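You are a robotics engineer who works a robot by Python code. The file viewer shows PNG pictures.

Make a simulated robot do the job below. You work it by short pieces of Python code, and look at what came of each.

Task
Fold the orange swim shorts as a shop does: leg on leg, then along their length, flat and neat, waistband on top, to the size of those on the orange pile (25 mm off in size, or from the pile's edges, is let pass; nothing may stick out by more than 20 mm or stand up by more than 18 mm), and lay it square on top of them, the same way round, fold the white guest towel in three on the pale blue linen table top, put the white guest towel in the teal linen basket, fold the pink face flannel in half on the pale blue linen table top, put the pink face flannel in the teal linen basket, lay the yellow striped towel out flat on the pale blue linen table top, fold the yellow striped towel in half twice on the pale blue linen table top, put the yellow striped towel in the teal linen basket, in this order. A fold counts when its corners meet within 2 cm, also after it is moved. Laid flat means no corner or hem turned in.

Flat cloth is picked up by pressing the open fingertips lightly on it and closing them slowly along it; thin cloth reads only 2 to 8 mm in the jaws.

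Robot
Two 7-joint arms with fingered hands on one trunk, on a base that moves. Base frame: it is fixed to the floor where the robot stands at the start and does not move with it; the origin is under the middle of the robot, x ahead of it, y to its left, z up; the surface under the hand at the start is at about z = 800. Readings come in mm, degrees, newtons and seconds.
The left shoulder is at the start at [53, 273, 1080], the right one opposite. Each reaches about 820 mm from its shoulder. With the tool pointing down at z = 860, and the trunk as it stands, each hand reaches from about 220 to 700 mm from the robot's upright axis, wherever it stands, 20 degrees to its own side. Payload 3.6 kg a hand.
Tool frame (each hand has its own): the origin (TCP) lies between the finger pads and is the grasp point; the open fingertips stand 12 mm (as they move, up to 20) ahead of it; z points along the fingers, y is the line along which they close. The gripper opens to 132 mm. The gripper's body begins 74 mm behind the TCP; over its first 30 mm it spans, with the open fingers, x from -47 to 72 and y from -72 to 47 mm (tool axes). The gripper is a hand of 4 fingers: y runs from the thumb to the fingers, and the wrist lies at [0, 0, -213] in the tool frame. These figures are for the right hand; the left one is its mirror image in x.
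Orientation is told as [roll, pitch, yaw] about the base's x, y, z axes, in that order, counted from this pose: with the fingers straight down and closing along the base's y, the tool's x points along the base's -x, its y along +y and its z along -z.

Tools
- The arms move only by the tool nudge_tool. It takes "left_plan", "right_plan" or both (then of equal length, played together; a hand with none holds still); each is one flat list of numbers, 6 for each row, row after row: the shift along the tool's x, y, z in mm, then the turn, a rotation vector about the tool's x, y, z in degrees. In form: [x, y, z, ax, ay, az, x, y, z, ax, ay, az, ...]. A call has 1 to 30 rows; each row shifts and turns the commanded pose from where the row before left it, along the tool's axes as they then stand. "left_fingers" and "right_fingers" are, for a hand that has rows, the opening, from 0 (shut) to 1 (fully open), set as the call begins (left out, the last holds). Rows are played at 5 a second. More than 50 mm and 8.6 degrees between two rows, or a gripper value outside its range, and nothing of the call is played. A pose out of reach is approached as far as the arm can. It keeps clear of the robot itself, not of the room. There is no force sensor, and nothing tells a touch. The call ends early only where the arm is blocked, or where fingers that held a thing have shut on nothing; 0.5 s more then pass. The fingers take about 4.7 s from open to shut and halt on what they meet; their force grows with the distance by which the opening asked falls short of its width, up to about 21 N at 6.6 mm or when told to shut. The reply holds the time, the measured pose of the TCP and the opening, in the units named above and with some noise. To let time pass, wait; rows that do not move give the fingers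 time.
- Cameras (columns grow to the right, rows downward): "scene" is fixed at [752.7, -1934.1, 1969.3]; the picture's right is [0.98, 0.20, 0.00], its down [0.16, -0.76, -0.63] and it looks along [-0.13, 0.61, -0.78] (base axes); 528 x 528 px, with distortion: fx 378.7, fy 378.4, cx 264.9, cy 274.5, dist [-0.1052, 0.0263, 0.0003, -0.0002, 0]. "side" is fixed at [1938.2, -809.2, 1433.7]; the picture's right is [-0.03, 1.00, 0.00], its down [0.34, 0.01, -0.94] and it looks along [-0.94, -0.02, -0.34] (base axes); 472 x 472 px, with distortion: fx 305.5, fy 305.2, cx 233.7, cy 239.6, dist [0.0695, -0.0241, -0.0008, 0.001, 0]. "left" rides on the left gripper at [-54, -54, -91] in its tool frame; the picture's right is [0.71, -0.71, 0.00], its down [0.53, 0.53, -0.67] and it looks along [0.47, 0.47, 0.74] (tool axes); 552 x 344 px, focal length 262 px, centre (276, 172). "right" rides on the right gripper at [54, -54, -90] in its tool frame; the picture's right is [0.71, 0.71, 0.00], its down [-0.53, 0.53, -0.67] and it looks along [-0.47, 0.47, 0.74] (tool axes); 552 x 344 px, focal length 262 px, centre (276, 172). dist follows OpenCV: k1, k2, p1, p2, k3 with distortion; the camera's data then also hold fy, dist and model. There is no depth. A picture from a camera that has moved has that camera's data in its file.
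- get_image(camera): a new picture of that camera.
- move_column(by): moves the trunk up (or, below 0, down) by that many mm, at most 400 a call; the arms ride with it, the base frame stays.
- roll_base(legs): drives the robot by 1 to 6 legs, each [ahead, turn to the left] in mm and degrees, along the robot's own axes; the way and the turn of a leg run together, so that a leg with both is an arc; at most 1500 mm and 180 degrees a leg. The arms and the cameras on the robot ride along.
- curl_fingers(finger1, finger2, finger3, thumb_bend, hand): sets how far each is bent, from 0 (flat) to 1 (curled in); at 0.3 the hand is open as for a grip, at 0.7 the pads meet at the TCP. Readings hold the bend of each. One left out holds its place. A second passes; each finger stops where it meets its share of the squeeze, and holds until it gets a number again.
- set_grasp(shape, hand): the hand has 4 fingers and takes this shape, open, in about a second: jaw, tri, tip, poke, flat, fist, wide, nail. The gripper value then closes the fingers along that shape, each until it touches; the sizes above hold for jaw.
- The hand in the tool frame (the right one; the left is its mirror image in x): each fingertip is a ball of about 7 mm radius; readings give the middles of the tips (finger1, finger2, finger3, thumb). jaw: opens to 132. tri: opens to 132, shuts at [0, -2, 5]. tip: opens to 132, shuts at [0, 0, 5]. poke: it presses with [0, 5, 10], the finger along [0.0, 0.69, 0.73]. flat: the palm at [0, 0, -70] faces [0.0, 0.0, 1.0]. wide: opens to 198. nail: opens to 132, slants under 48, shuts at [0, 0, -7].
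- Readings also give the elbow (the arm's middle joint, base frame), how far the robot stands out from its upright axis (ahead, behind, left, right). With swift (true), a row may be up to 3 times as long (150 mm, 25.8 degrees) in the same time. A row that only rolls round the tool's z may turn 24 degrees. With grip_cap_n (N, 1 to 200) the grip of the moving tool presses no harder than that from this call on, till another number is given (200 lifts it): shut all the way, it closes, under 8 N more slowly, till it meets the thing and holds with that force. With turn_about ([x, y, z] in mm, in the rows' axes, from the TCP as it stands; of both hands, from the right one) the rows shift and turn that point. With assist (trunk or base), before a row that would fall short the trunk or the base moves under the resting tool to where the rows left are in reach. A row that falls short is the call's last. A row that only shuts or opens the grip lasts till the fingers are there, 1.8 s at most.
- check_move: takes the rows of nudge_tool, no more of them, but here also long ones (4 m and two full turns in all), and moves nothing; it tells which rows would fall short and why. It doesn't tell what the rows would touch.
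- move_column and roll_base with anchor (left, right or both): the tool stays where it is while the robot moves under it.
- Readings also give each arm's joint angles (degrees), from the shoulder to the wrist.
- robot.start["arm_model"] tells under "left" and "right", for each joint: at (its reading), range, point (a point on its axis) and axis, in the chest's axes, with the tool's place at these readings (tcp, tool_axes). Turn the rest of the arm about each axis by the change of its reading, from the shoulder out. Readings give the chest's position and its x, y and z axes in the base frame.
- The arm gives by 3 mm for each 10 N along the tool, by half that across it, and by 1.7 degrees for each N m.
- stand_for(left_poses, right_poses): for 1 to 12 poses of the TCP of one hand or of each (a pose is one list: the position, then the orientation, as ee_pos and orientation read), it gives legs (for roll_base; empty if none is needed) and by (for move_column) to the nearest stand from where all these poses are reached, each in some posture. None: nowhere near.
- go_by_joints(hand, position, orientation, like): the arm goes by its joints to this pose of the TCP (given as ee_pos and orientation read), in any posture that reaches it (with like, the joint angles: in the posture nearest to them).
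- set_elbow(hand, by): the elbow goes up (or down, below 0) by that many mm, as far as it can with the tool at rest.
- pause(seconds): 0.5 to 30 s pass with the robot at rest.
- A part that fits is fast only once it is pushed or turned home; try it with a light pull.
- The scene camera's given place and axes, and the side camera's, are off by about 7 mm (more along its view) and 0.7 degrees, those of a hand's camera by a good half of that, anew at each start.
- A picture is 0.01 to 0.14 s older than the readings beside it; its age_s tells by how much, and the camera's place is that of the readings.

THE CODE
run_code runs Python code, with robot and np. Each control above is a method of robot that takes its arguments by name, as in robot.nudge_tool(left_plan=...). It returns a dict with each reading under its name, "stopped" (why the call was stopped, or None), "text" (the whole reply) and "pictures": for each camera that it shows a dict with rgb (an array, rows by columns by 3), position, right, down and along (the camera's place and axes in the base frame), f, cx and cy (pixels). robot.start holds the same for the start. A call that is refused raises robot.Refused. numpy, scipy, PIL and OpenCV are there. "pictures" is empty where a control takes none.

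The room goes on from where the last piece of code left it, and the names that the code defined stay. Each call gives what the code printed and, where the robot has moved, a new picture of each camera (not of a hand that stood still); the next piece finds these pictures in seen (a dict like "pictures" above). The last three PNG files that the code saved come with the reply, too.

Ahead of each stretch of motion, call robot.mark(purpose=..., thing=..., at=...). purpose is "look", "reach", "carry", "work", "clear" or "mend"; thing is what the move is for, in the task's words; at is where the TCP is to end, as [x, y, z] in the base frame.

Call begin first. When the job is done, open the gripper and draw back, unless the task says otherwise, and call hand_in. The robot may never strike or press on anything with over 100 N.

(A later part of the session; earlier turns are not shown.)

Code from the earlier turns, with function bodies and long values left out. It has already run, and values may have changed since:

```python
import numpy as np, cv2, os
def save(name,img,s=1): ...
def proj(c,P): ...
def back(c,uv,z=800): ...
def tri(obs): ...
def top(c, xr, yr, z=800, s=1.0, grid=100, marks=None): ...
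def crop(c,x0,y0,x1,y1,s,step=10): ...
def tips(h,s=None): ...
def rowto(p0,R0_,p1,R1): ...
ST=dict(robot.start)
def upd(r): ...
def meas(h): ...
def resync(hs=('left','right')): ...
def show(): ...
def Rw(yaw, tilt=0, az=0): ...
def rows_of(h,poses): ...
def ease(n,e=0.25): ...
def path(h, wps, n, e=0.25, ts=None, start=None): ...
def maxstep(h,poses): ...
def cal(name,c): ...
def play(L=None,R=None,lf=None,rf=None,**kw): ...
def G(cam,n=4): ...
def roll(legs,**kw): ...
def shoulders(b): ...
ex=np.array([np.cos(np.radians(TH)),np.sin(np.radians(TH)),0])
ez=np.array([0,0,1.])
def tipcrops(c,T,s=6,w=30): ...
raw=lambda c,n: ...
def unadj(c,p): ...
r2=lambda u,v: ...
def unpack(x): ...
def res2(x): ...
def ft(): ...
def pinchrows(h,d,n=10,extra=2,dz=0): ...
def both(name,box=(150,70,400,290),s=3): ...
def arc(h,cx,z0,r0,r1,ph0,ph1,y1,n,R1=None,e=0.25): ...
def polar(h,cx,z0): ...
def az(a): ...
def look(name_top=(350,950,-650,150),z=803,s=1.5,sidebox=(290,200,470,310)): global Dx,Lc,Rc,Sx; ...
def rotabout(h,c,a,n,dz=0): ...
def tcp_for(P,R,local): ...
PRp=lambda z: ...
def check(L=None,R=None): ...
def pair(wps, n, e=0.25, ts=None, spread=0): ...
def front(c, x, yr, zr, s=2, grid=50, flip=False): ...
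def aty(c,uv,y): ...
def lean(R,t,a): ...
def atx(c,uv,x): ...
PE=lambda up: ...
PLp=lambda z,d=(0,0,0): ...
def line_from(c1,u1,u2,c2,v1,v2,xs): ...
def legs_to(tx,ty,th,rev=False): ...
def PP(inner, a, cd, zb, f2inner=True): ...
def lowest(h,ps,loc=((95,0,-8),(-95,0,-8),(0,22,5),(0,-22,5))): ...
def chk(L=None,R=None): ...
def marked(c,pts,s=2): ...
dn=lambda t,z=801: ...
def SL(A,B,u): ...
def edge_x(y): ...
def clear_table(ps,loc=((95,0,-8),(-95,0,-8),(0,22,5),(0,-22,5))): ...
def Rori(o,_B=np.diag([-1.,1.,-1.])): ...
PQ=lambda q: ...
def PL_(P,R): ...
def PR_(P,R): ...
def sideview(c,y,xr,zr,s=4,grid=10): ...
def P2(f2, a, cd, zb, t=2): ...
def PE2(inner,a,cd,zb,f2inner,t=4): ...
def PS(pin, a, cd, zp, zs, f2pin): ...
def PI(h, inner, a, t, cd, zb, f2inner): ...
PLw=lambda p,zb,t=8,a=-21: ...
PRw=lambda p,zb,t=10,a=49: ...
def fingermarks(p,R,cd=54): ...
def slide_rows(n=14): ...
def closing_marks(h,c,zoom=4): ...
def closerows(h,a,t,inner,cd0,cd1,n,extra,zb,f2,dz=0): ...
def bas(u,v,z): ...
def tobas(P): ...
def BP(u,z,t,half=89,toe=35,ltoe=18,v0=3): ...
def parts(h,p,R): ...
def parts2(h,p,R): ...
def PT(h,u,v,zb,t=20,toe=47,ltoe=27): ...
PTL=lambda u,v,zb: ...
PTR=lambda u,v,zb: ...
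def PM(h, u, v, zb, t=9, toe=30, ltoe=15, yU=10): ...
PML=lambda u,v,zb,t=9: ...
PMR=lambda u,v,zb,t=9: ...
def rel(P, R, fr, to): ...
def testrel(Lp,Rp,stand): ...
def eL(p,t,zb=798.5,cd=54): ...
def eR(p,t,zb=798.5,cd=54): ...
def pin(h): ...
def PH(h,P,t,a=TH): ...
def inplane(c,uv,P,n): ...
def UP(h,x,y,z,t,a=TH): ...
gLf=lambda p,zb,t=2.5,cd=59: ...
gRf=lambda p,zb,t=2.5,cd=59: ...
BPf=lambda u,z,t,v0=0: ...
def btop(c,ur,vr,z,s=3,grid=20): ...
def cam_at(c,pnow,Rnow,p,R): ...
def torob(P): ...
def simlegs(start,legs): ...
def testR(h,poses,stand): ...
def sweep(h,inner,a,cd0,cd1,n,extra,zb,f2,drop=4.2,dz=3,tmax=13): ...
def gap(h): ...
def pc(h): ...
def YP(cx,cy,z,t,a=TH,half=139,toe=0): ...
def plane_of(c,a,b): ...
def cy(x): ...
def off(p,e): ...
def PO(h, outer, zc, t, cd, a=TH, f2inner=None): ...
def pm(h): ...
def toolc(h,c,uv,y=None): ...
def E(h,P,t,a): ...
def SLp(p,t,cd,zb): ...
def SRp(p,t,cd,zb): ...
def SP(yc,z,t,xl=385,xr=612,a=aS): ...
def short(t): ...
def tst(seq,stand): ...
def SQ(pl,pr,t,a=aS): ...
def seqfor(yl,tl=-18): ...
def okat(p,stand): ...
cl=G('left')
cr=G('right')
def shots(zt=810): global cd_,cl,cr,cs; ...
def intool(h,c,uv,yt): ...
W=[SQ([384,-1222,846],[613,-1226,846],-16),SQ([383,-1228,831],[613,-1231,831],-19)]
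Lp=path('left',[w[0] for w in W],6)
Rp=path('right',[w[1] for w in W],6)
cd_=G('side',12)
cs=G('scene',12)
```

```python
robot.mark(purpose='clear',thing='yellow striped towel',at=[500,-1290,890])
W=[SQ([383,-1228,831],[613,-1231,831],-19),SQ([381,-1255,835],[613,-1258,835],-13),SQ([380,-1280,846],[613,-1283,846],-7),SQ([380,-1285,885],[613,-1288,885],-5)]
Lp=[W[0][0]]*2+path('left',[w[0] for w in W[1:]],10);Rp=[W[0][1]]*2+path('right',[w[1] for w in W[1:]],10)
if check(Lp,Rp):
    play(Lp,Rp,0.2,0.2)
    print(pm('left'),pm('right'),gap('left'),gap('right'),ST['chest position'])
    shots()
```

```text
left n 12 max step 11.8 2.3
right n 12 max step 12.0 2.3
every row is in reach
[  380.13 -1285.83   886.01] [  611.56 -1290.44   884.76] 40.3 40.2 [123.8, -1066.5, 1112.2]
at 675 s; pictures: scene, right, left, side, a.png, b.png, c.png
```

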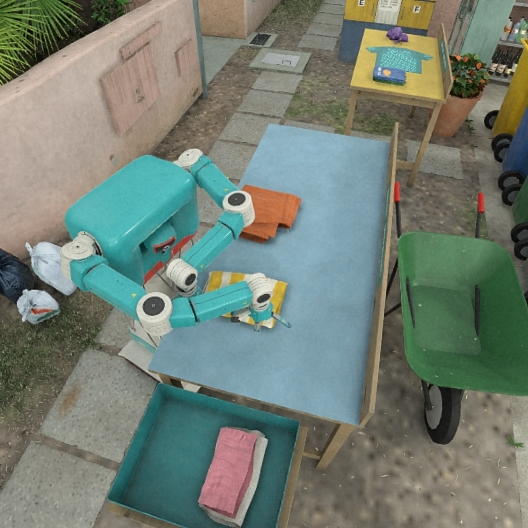

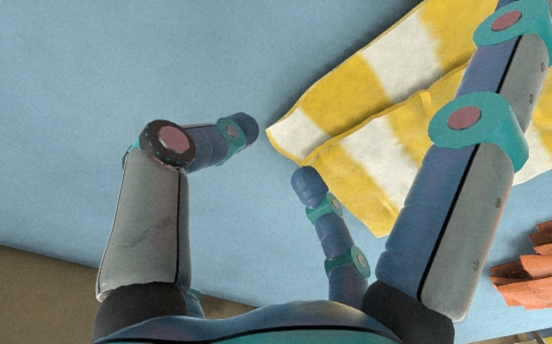

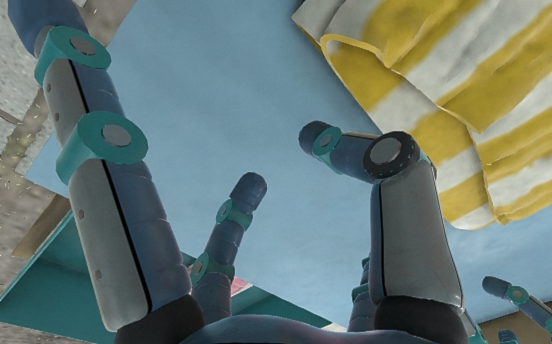

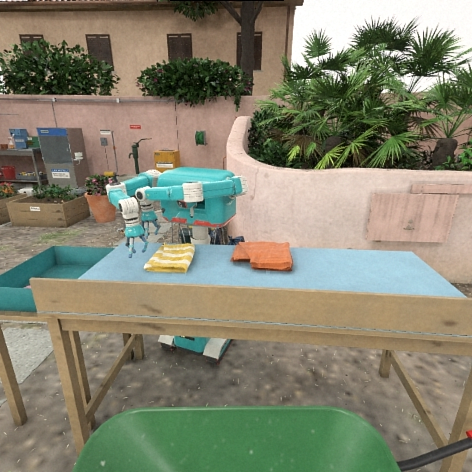

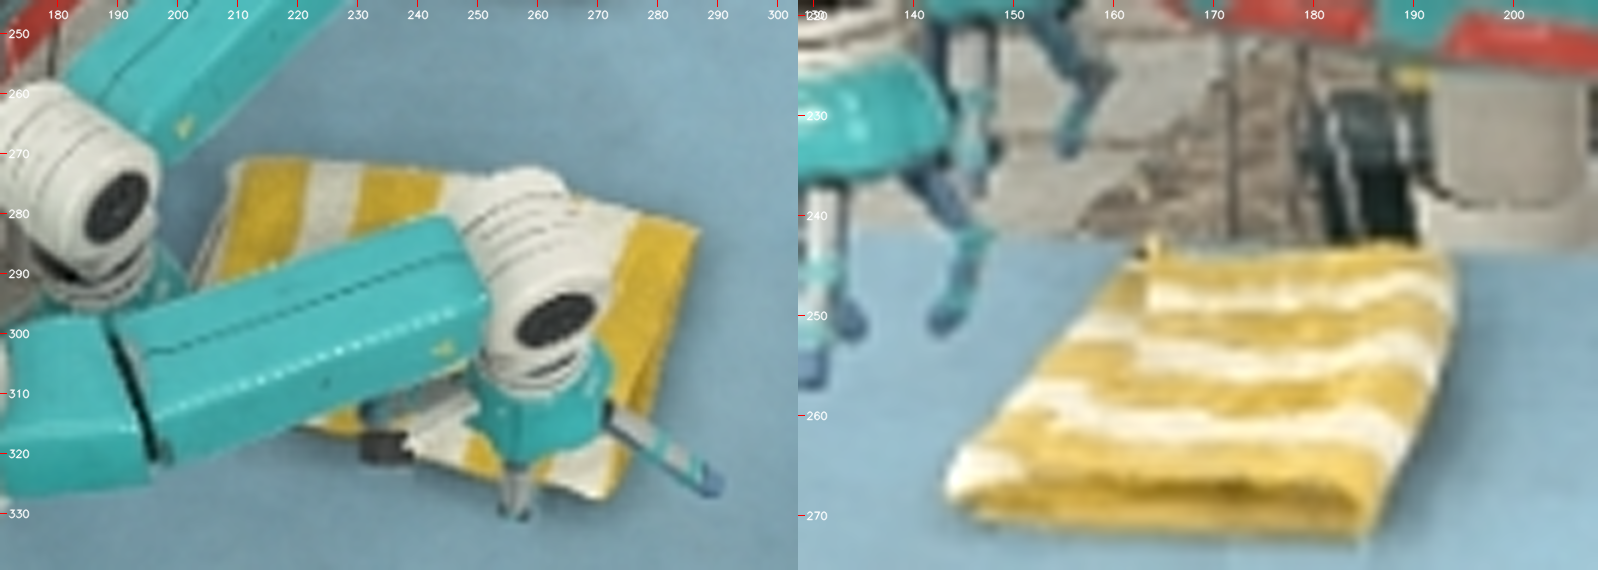

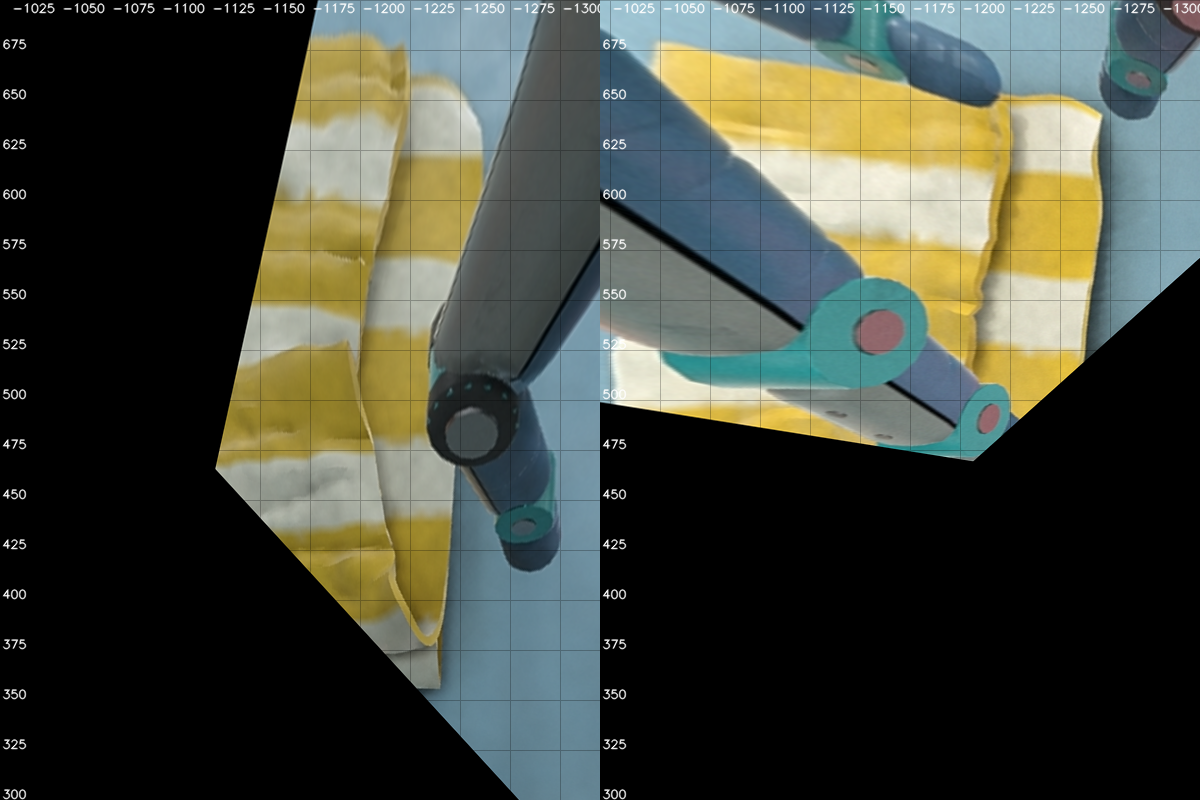

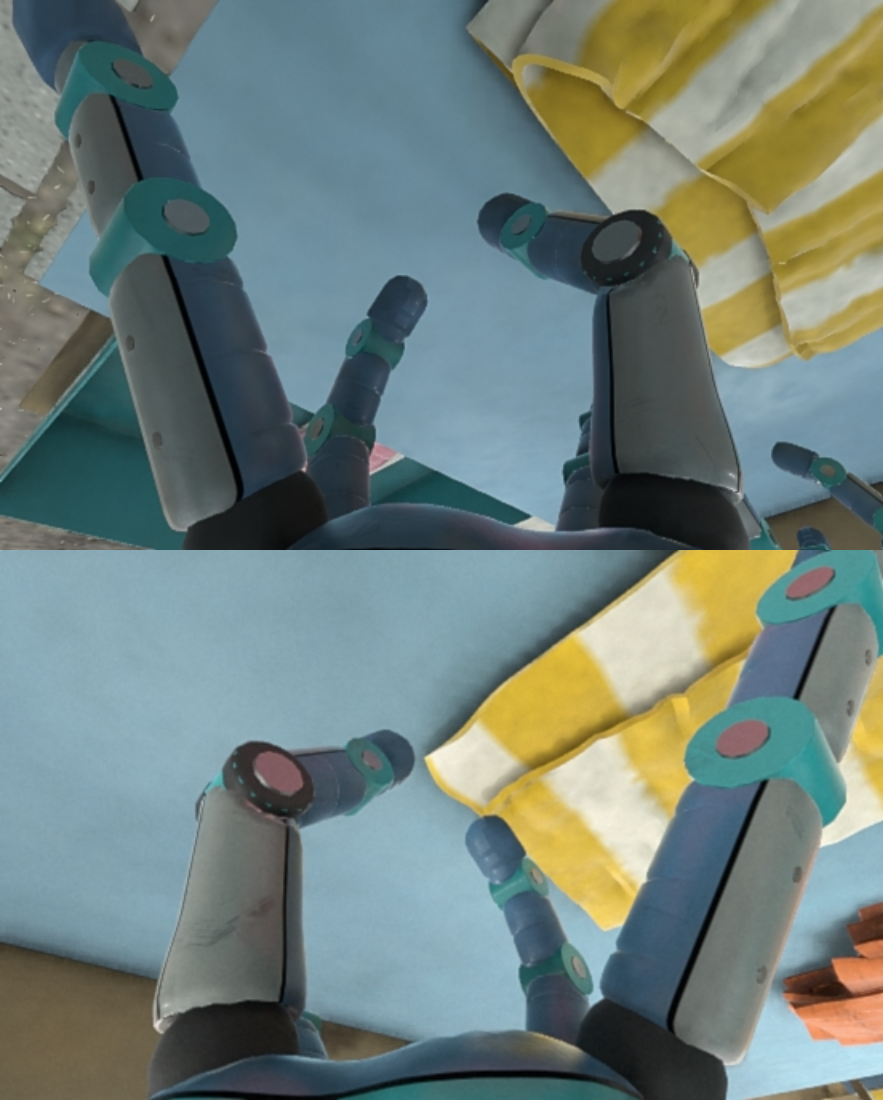

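```python
cs=G('scene',12);cd_=G('side',12);cl=G('left',6);cr=G('right',6)
print(ST['t'],pm('left'),pm('right'),cr['position'],cl['position'])
save('a.png',crop(cr,250,40,450,250,5))
save('b.png',crop(cl,280,0,552,240,4))
save('c.png',np.hstack([crop(cd_,138,250,168,275,22,5),crop(cs,258,308,288,333,22,5)]))
```

```text
674.7 [  380.13 -1285.83   886.01] [  611.56 -1290.44   884.76] [  552.45 -1354.68   970.25] [  324.21 -1235.4    986.21]
at 675 s; pictures: a.png, b.png, c.png
```

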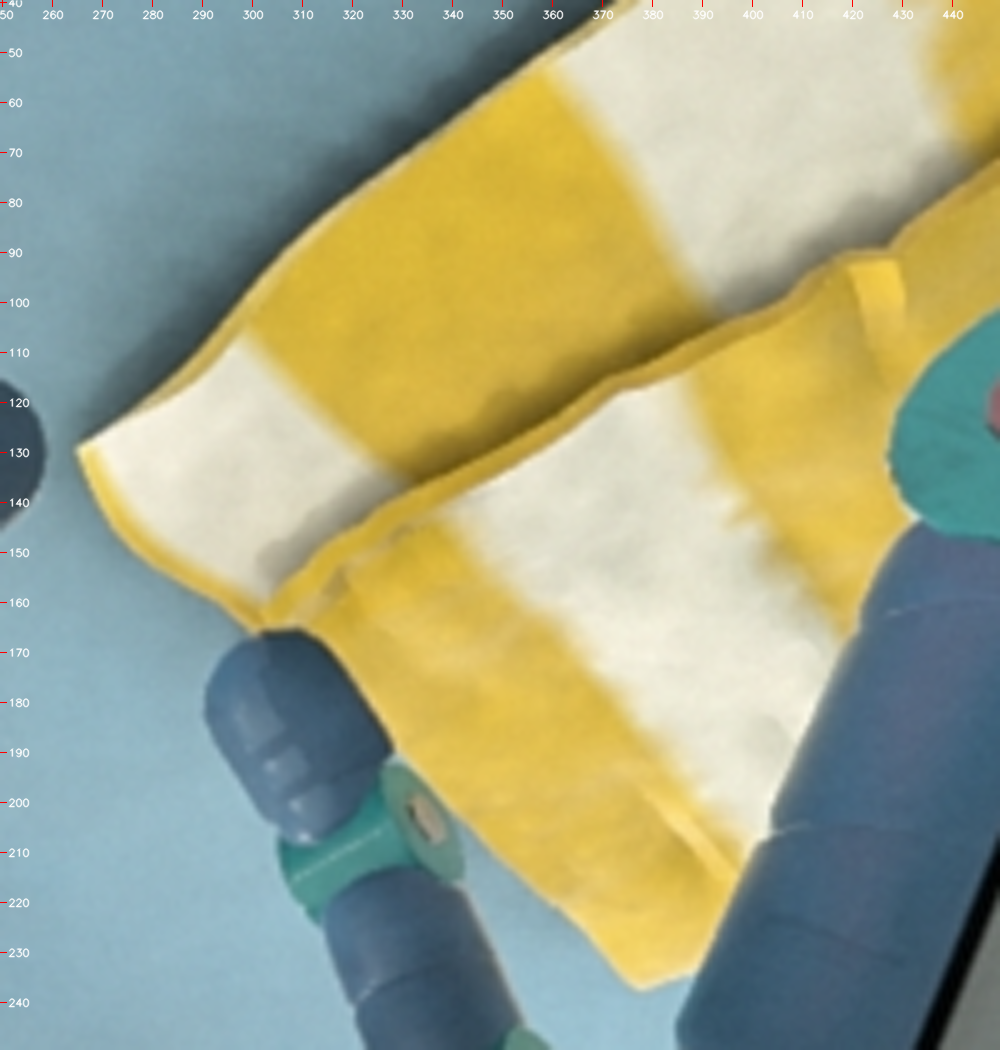

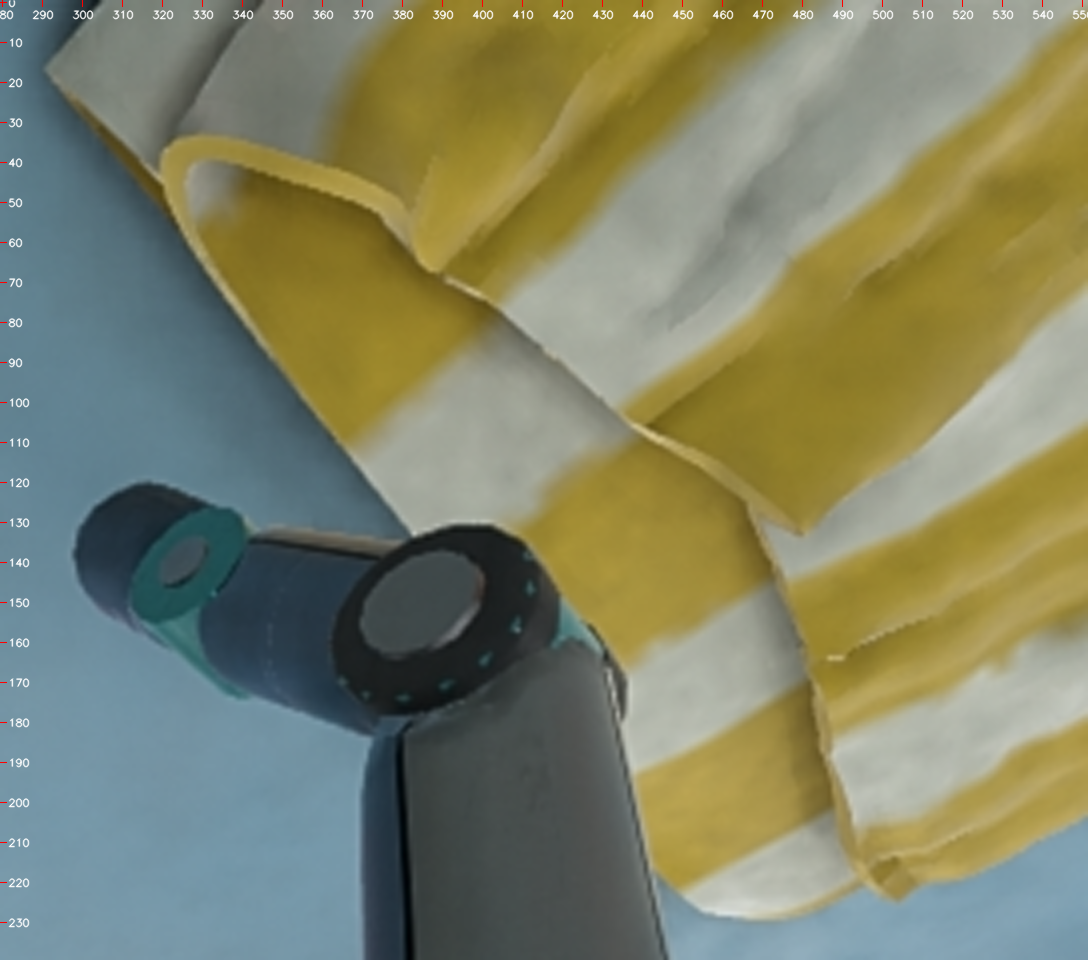

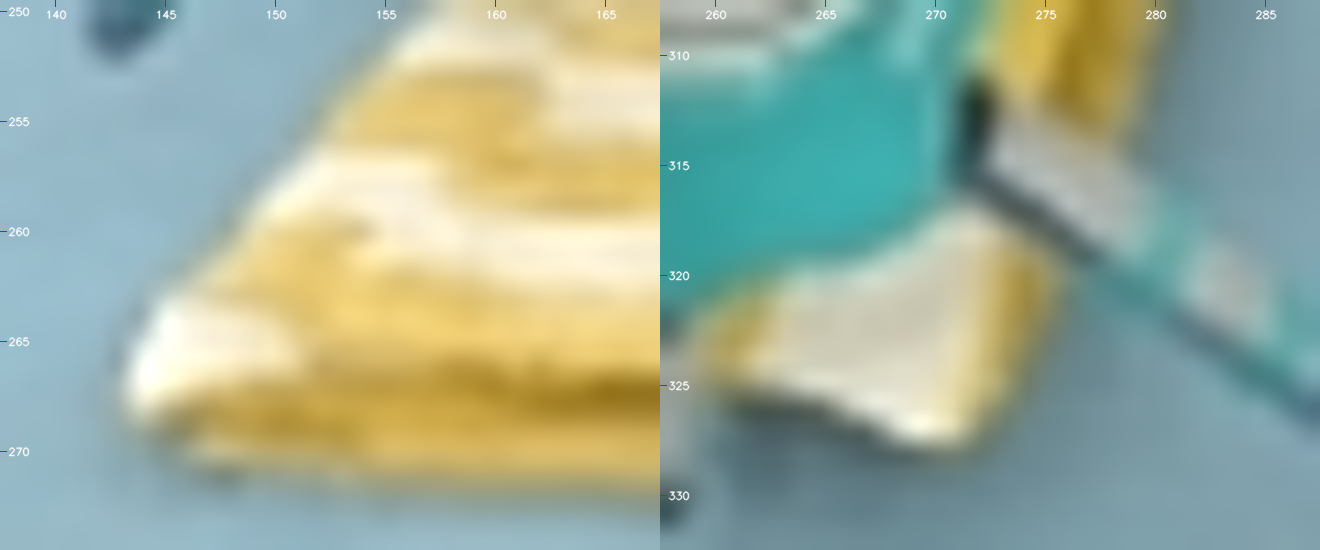

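```python
for z in(806,812,818):print('C3',z,back(cr,[265.5,129.5],z).round(1))
for z in(820,826,832):print('C4',z,back(cr,[303,164],z).round(1),back(cl,[504,223],z).round(1))
print('C3 tri',tri([(cr,[265.5,129.5]),(cs,[271,327.5])]),tri([(cr,[265.5,129.5]),(cd_,[143.5-1.6,268-0.8])]))
print('edge4',[back(cr,uv,824).round(0) for uv in[(325,143),(370,118),(420,91),(450,72)]])
print('edge3',[back(cr,uv,817).round(0) for uv in[(297,102),(325,75),(357,52),(400,22)]])
print('L edge4',[back(cl,uv,824).round(0) for uv in[(325,36),(386,66),(437,106),(467,125),(483,175),(493,212)]])
print('L edge3',[back(cl,uv,817).round(0) for uv in[(322,50),(330,66),(364,112),(442,217),(460,227)]],back(cl,[291,17],808))
print('fold far',back(cr,[377,237],812))
save('a.png',np.hstack([top(cl,(330,700),(-1320,-1120),820,2.4,25),top(cr,(330,700),(-1320,-1020),820,2.4,25)]))
```

```text
C3 806 [  642.6 -1270.3   806. ]
C3 812 [  639.3 -1273.4   812. ]
C3 818 [  636.  -1276.4   818. ]
C4 820 [  641.4 -1231.7   820. ] [  654.3 -1221.1   820. ]
C4 826 [  637.8 -1236.6   826. ] [  642.3 -1221.6   826. ]
C4 832 [  634.3 -1241.5   832. ] [  630.4 -1222.1   832. ]
C3 tri (array([  647.85, -1262.22,   799.09]), [4.0, 4.0]) (array([  642.58, -1270.21,   806.02]), [0.1, 0.1])
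edge4 [array([  614., -1238.,   824.]), array([  580., -1232.,   824.]), array([  547., -1225.,   824.]), array([  529., -1223.,   824.])]
edge3 [array([  606., -1275.,   817.]), array([  582., -1275.,   817.]), array([  560., -1272.,   817.]), array([  535., -1267.,   817.])]
L edge4 [array([  375., -1233.,   824.]), array([  416., -1218.,   824.]), array([  466., -1209.,   824.]), array([  498., -1201.,   824.]), array([  559., -1211.,   824.]), array([  618., -1223.,   824.])]
L edge3 [array([  381., -1239.,   817.]), array([  392., -1242.,   817.]), array([  436., -1246.,   817.]), array([  595., -1261.,   817.]), array([  627., -1255.,   817.])] [  356.5  -1239.73   808.  ]
fold far [  673.91 -1062.04   812.  ]
at 675 s; pictures: a.png
```

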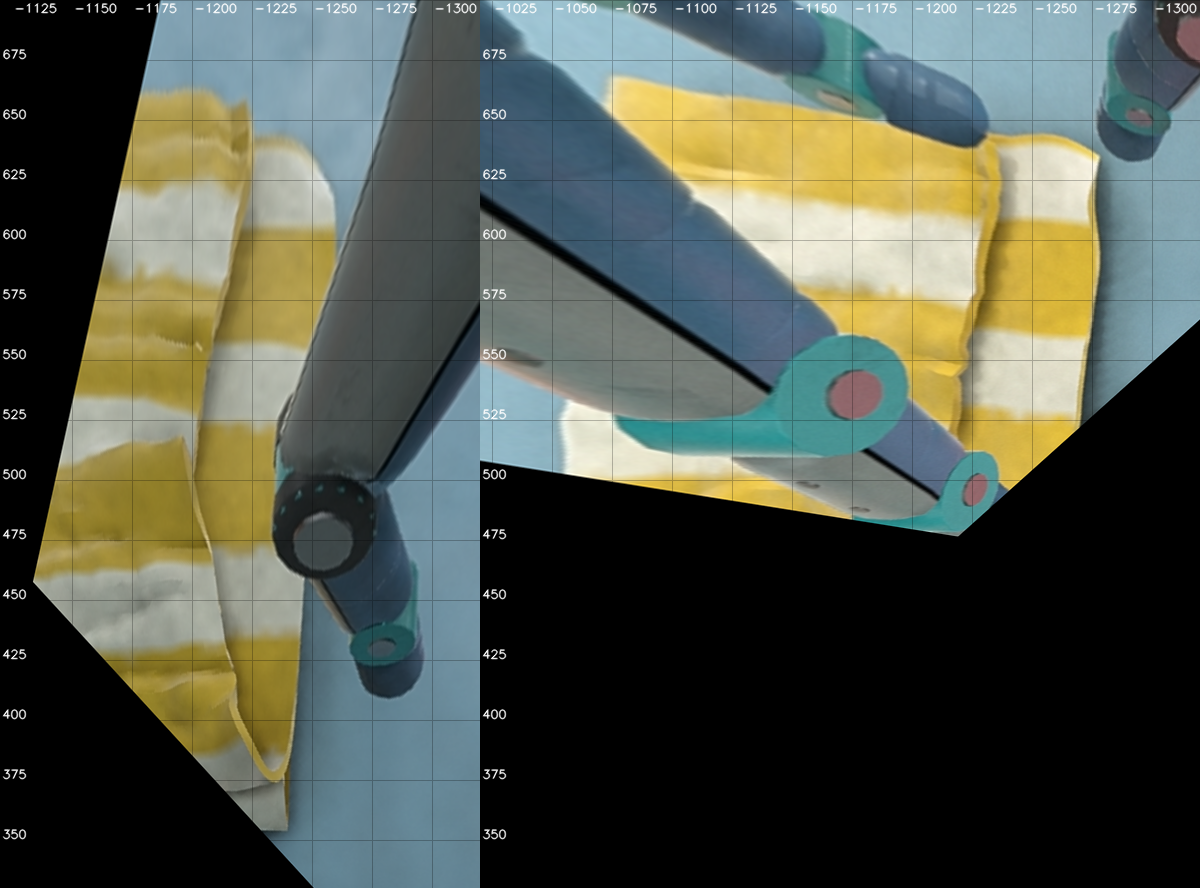

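```python
cr0=cr;cl0=cl
print((meas('right')[1].T@(tips('right',ST)-meas('right')[0]).T).T.round(1))
robot.mark(purpose='mend',thing='yellow striped towel',at=[615,-1232,826])
P=PI('right',[615,-1213],88,6,46,846,True)
Rp=path('right',[P],8)
if check(None,Rp):
    play(None,Rp,None,0.245)
    print(tips('right',ST).round(1),gap('right'))
    cr=G('right',6)
    save('a.png',crop(cr,150,40,450,250,4))
    save('b.png',np.hstack([top(cr0,(520,700),(-1300,-1160),820,4,10),top(cr,(520,700),(-1300,-1160),820,4,10)]))
```

```text
[[ 96.    0.   -9.8]
 [ -0.7  19.8   5.2]
 [-95.6  -0.2  -9.2]
 [ -0.5 -20.4   5.1]]
right n 8 max step 9.0 0.1
every row is in reach
[[  517.6 -1235.9   864.3]
 [  614.  -1214.7   852.4]
 [  709.1 -1242.7   864.7]
 [  613.4 -1260.5   847.7]] 46.0
at 677 s; pictures: scene, right, side, a.png, b.png
```

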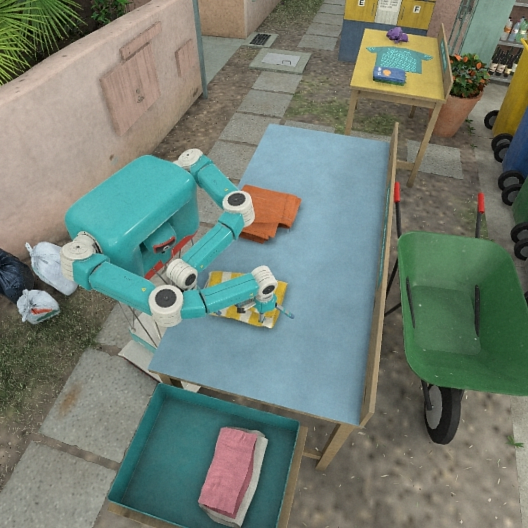

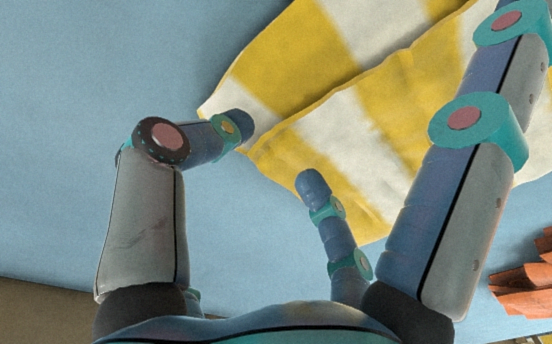

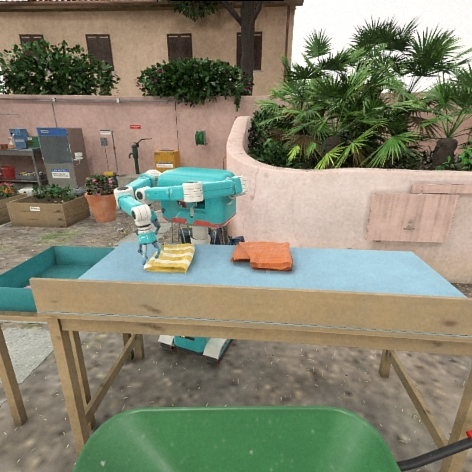

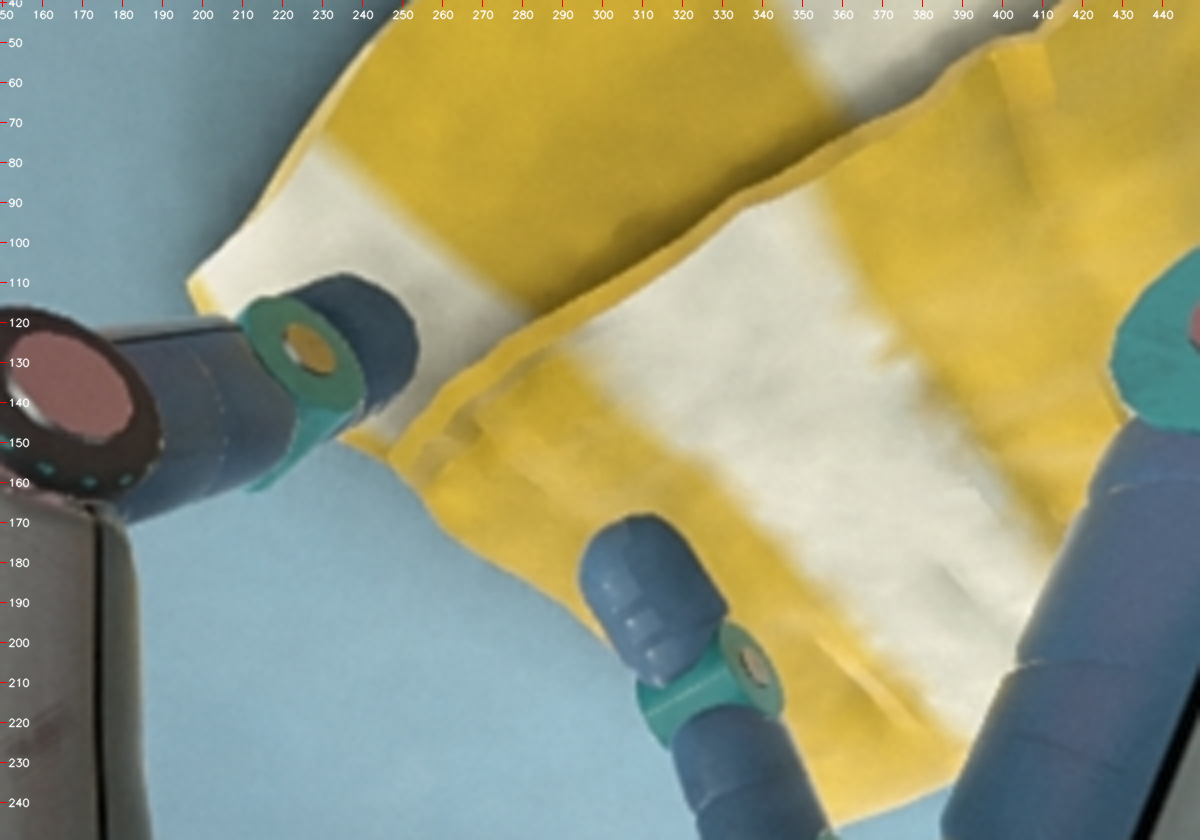

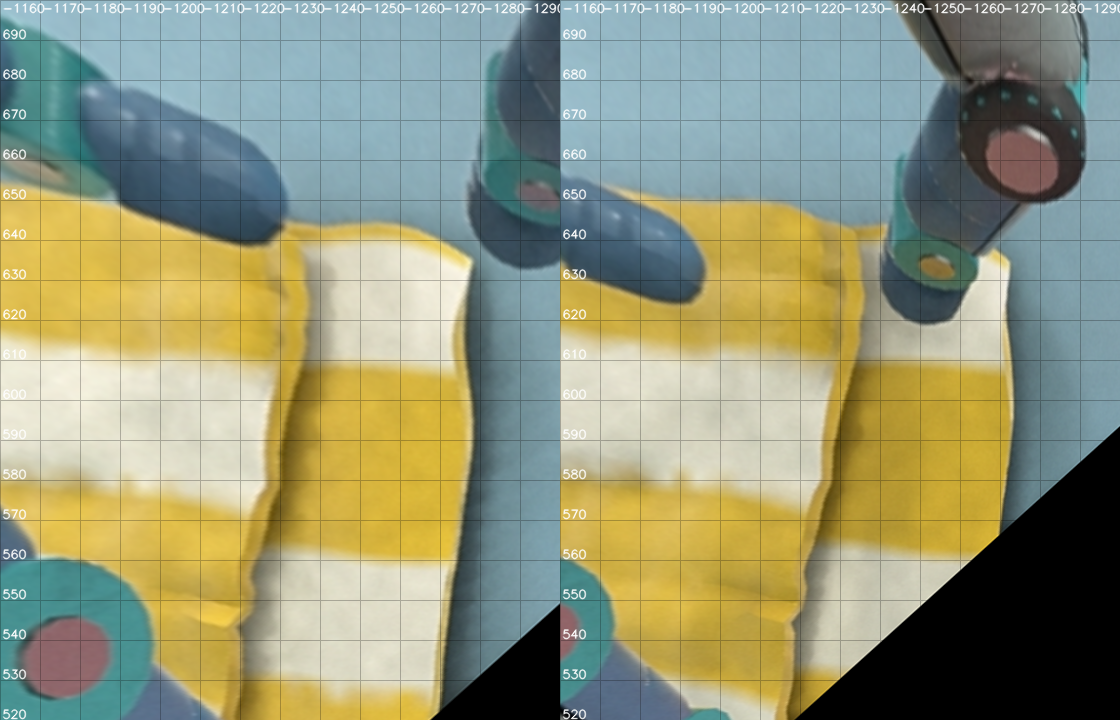

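```python
for n,a_,b_ in[('C3',[265.5,129.5],[196.5,110]),('C4',[301.5,164],[246.5,154]),('s4 edge',[340,141.5],[291,124]),('s4b',[385,114.5],[353,85]),('pleat',[419,91],[397,51]),('s3 edge',[297.5,105],[228,74]),('s3 under',[331,136.5],[282,117])]:
    X,e=tri([(cr0,a_),(cr,b_)]);print(n,X.round(1),e)
```

```text
C3 [  644.6 -1268.7   803.7] [0.6, 0.6]
C4 [  640.6 -1234.7   822.4] [0.1, 0.1]
s4 edge [  605.1 -1233.    827.1] [0.6, 0.6]
s4b [  572.6 -1218.3   815.1] [0.2, 0.2]
pleat [  547.7 -1214.1   811.2] [0.6, 0.6]
s3 edge [  610.1 -1269.9   812.5] [1.1, 1.1]
s3 under [  609.9 -1234.    817.1] [0.2, 0.2]
at 677 s; pictures: none, as the robot has not moved
```

```python
robot.mark(purpose='mend',thing='yellow striped towel',at=[615,-1232,825])
P=PI('right',[617,-1210],88,4,46,819.5,True)
Rp=path('right',[P],5)
if check(None,Rp):
    play(None,Rp)
    print(tips('right',ST).round(1),gap('right'))
    cr1=cr;cr=G('right',6);cl=G('left',6)
    save('a.png',crop(cr,130,30,430,230,4))
    save('b.png',crop(cl,400,130,552,280,6))
```

```text
right n 5 max step 6.0 0.5
every row is in reach
[[  519.5 -1232.2   839.1]
 [  616.  -1211.8   826.1]
 [  711.  -1239.7   838.8]
 [  615.1 -1257.7   822.9]] 46.0
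at 678 s; pictures: scene, right, side, a.png, b.png
```

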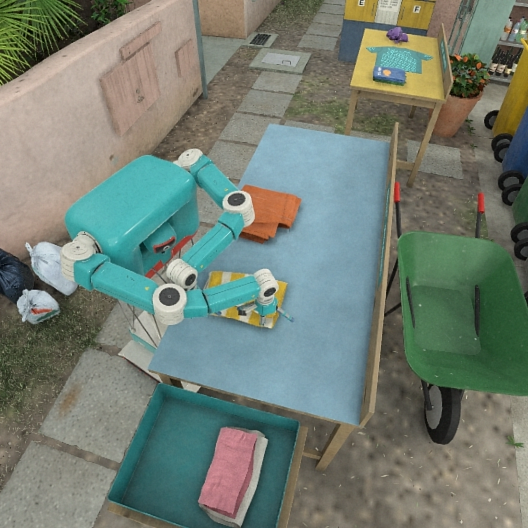

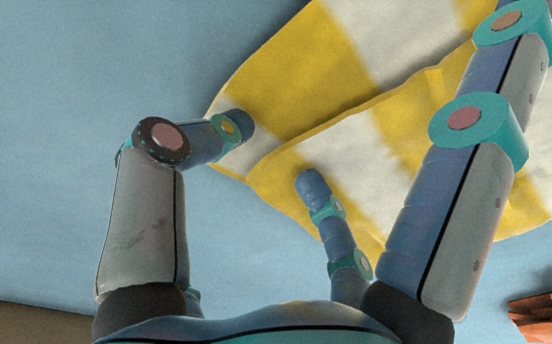

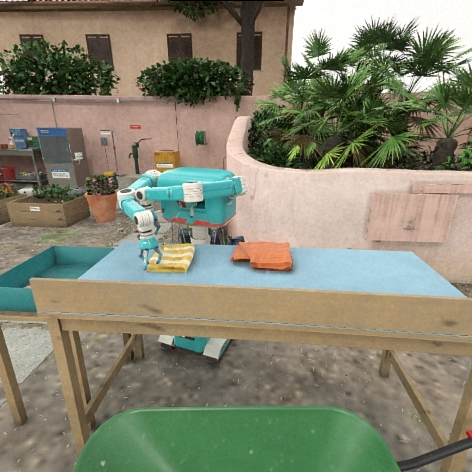

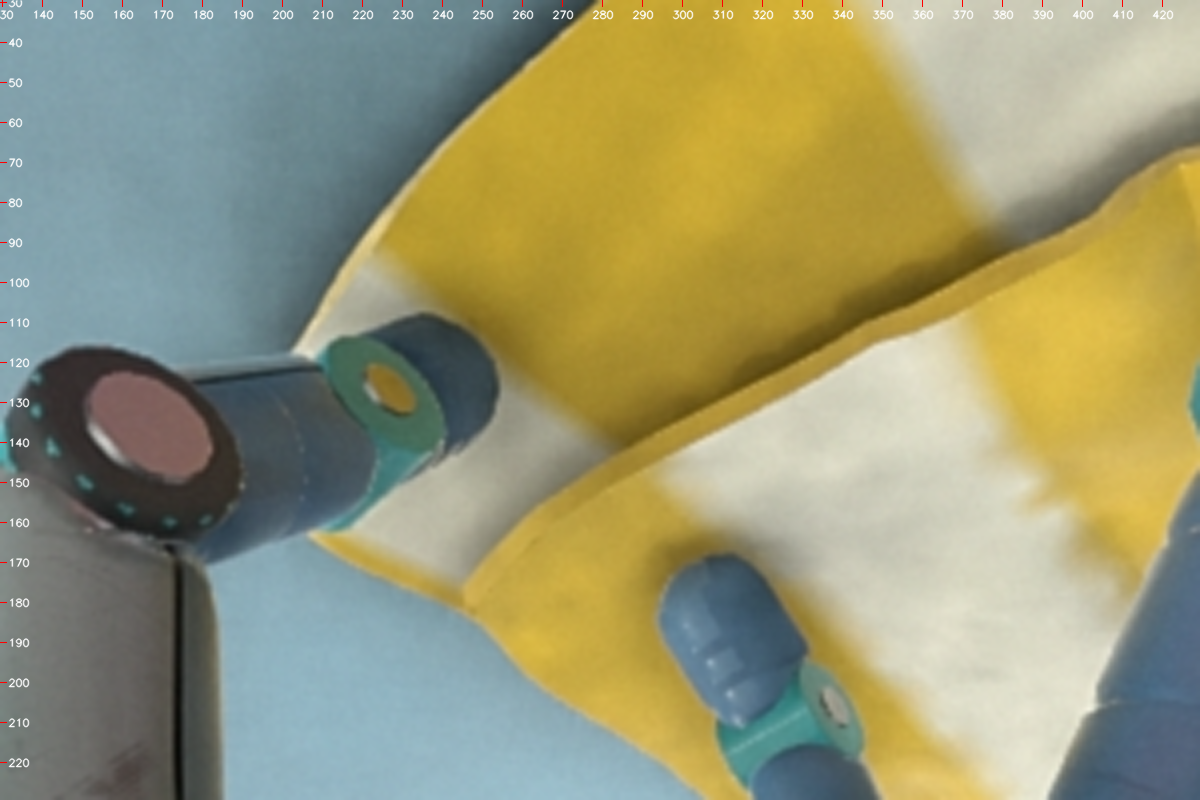

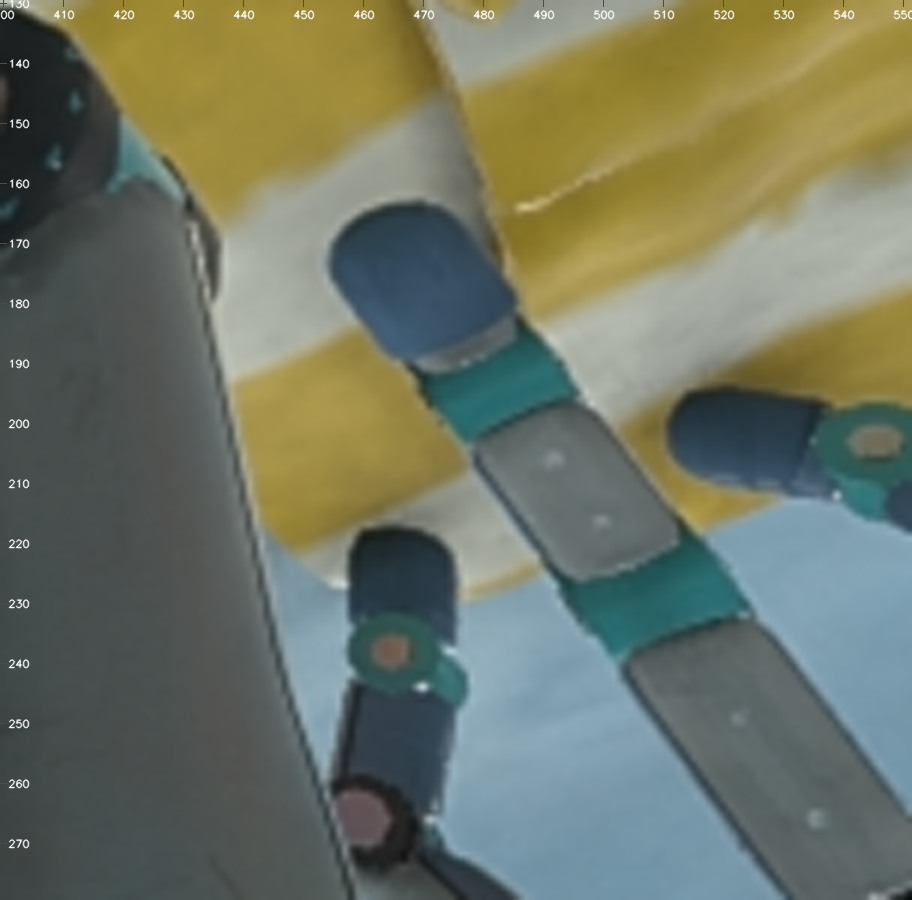

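```python
for n,a_,b_ in[('C4',[246.5,154],[245.5,182]),('s4 edge',[291,124],[293,148]),('s4b',[353,85],[371,108]),('pleat',[397,51],[424,69]),('s3 edge',[228,74],[222.5,92])]:
    X,e=tri([(cr1,a_),(cr,b_)]);print(n,X.round(1),e)
# photometric height search on patches
def zscan(ca,cb,xr,yr,zs=np.arange(800,836,1.0)):
    best=[]
    for z in zs:
        A=cv2.GaussianBlur(top(ca,xr,yr,z,2,0).astype(np.float32),(0,0),1);B=cv2.GaussianBlur(top(cb,xr,yr,z,2,0).astype(np.float32),(0,0),1)
        A-=A.mean((0,1));B-=B.mean((0,1));best.append((A*B).sum()/np.sqrt((A*A).sum()*(B*B).sum()))
    i=int(np.argmax(best));return zs[i],round(float(best[i]),3)
print('l4 stripe 575',zscan(cr1,cr,(565,590),(-1220,-1190)),zscan(cr0,cr,(565,590),(-1220,-1190)))
print('l3 stripe 560',zscan(cr1,cr,(550,572),(-1255,-1237)),zscan(cr0,cr,(550,572),(-1255,-1237)))
print('l4 edge',zscan(cr1,cr,(575,600),(-1240,-1222)),zscan(cr0,cr,(575,600),(-1240,-1222)))
```

```text
C4 [  644.5 -1231.4   816.7] [0.2, 0.2]
s4 edge [  615.5 -1220.8   806.1] [0.8, 0.8]
s4b [  571.4 -1223.5   823.1] [0.3, 0.3]
pleat [  548.5 -1218.5   817.5] [0.1, 0.1]
s3 edge [  616.  -1267.4   801.7] [0.4, 0.4]
l4 stripe 575 (np.float64(816.0), 0.981) (np.float64(829.0), 0.981)
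l3 stripe 560 (np.float64(827.0), 0.998) (np.float64(823.0), 0.98)
l4 edge (np.float64(805.0), 0.974) (np.float64(805.0), 0.94)
at 678 s; pictures: none, as the robot has not moved
```

```python
Rp=sweep('right',[617,-1210],88,46,28,3,1,817,True,drop=3.2,dz=0)
if check(None,Rp):
    play(None,Rp,None,0.11)
    print(tips('right',ST).round(1),gap('right'))
    cr2=cr;cr=G('right',6);cl=G('left',6)
    save('a.png',crop(cr,130,30,430,230,4))
    save('b.png',crop(cl,400,130,552,280,6))
```

```text
right n 4 max step 3.9 1.2
every row is in reach
[[  524.3 -1223.3   830.6]
 [  616.  -1219.3   827.6]
 [  704.8 -1230.1   831. ]
 [  614.3 -1233.4   824.4]] 14.5
at 679 s; pictures: scene, right, side, a.png, b.png
```

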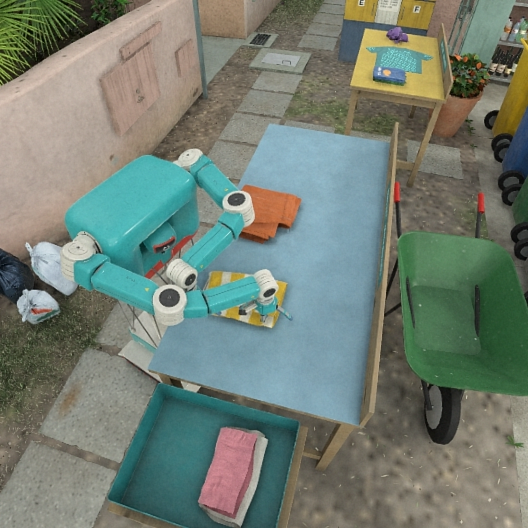

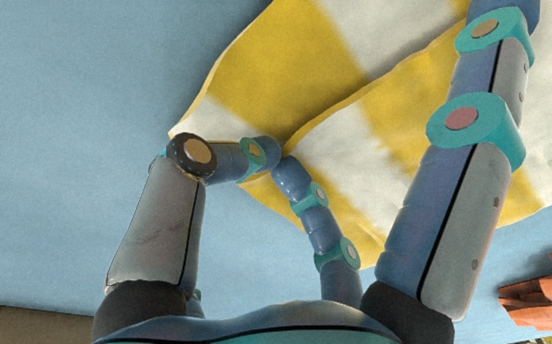

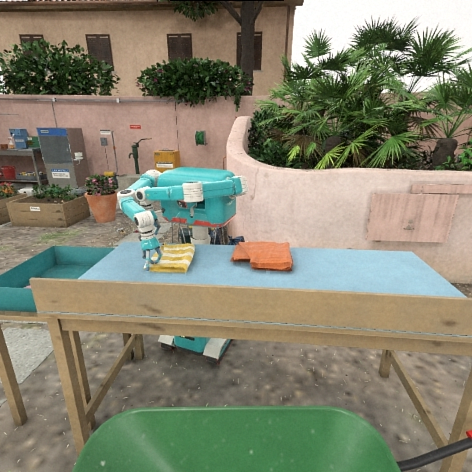

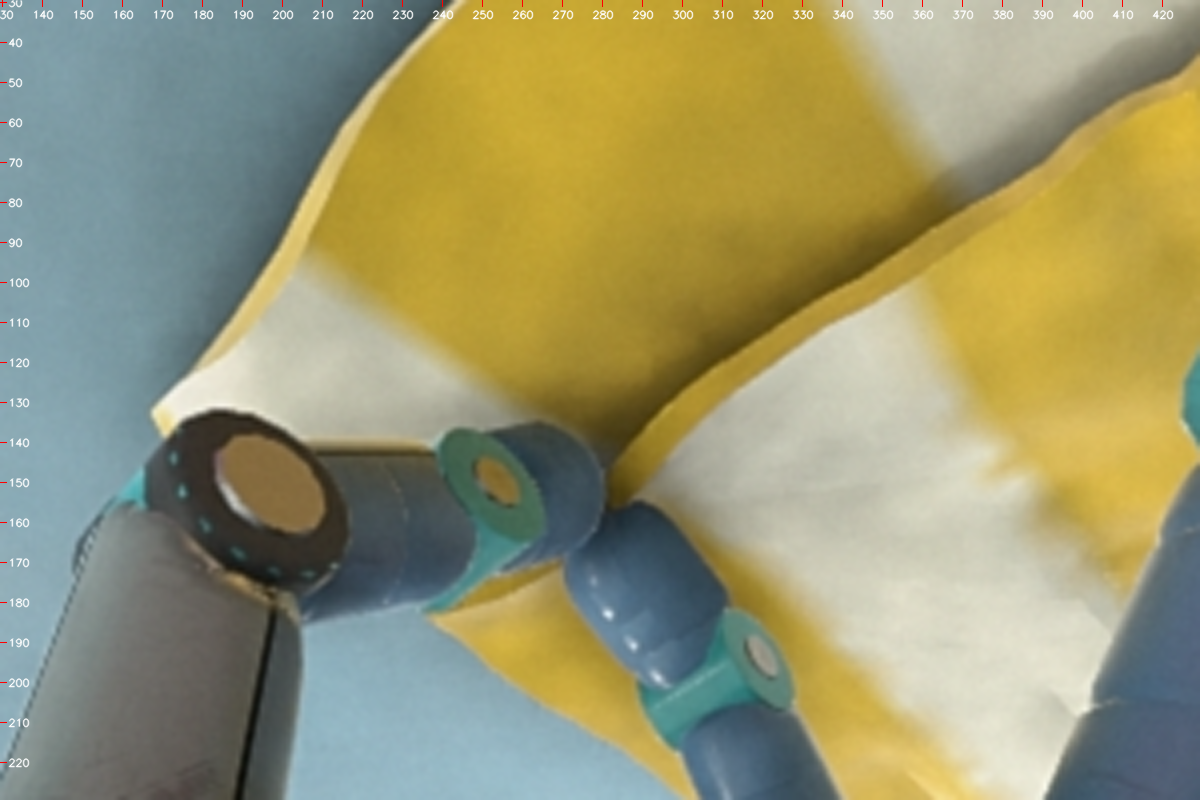

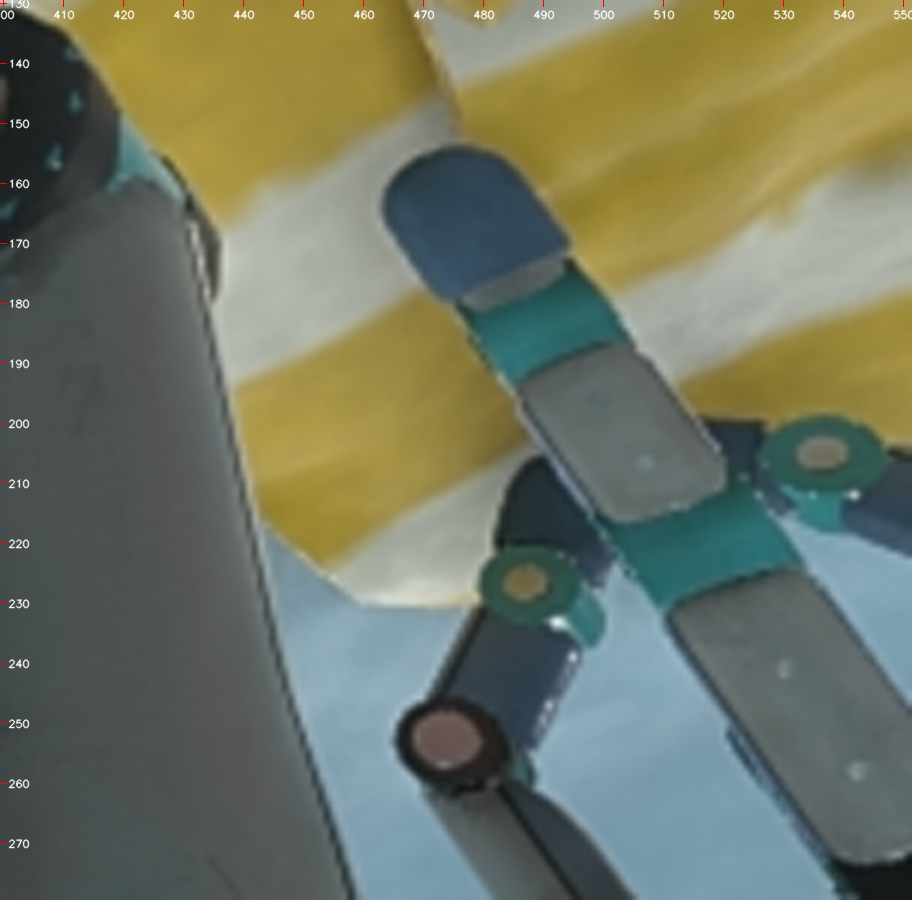

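```python
print(ST['text'])
save('a.png',crop(cr,220,110,340,210,10))
for z in(817,822):print(z,back(cr,[237,182],z).round(1),back(cr,[167,132],z-10).round(1))
```

```text
t: 0.0
left_ee_pos: [421.8, -9.2, 1121.3]
left_orientation: [-0.4, -0.3, 0.0]
left_gripper_width: 131.9
left_shape: jaw
left_bend: [0.3, 0.3, 0.3, 0.3]
left_fingertips: [[-73.4, 0.2, 4.8], [0.5, 72.5, 5.0], [73.4, 0.2, 5.2], [0.1, -72.7, 4.3]]
left_joint angles: [133.3, 29.9, -86.7, 70.0, -49.6, 96.2, -21.6]
left_elbow: [294.0, 248.0, 1278.1]
right_ee_pos: [332.2, -355.6, 1103.0]
right_orientation: [0.3, -0.1, 0.2]
right_gripper_width: 131.9
right_shape: jaw
right_bend: [0.3, 0.3, 0.3, 0.3]
right_fingertips: [[72.6, 0.0, 5.9], [-0.2, 70.9, 4.8], [-72.3, 0.6, 5.0], [-0.2, -72.5, 5.2]]
right_joint angles: [151.7, 95.0, -115.6, 114.8, 127.3, -100.9, -45.7]
right_elbow: [115.0, -535.1, 1238.9]
trunk travel left (down, up): [-326.0, 350.0]
robot x, y, heading: [-0.8, 2.1, -0.0]
stands out: [500.0, 260.0, 340.0, 610.0]
chest position: [17.3, 0.1, 1054.1]
chest axes: [[0.9969, 0.0, -0.0782], [0.0, 1.0, 0.0001], [0.0782, -0.0001, 0.9969]]
817 [  644.7 -1226.8   817. ] [  645.2 -1267.9   807. ]
822 [  640.  -1230.1   822. ] [  641.  -1268.9   812. ]
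at 679 s; pictures: a.png
```

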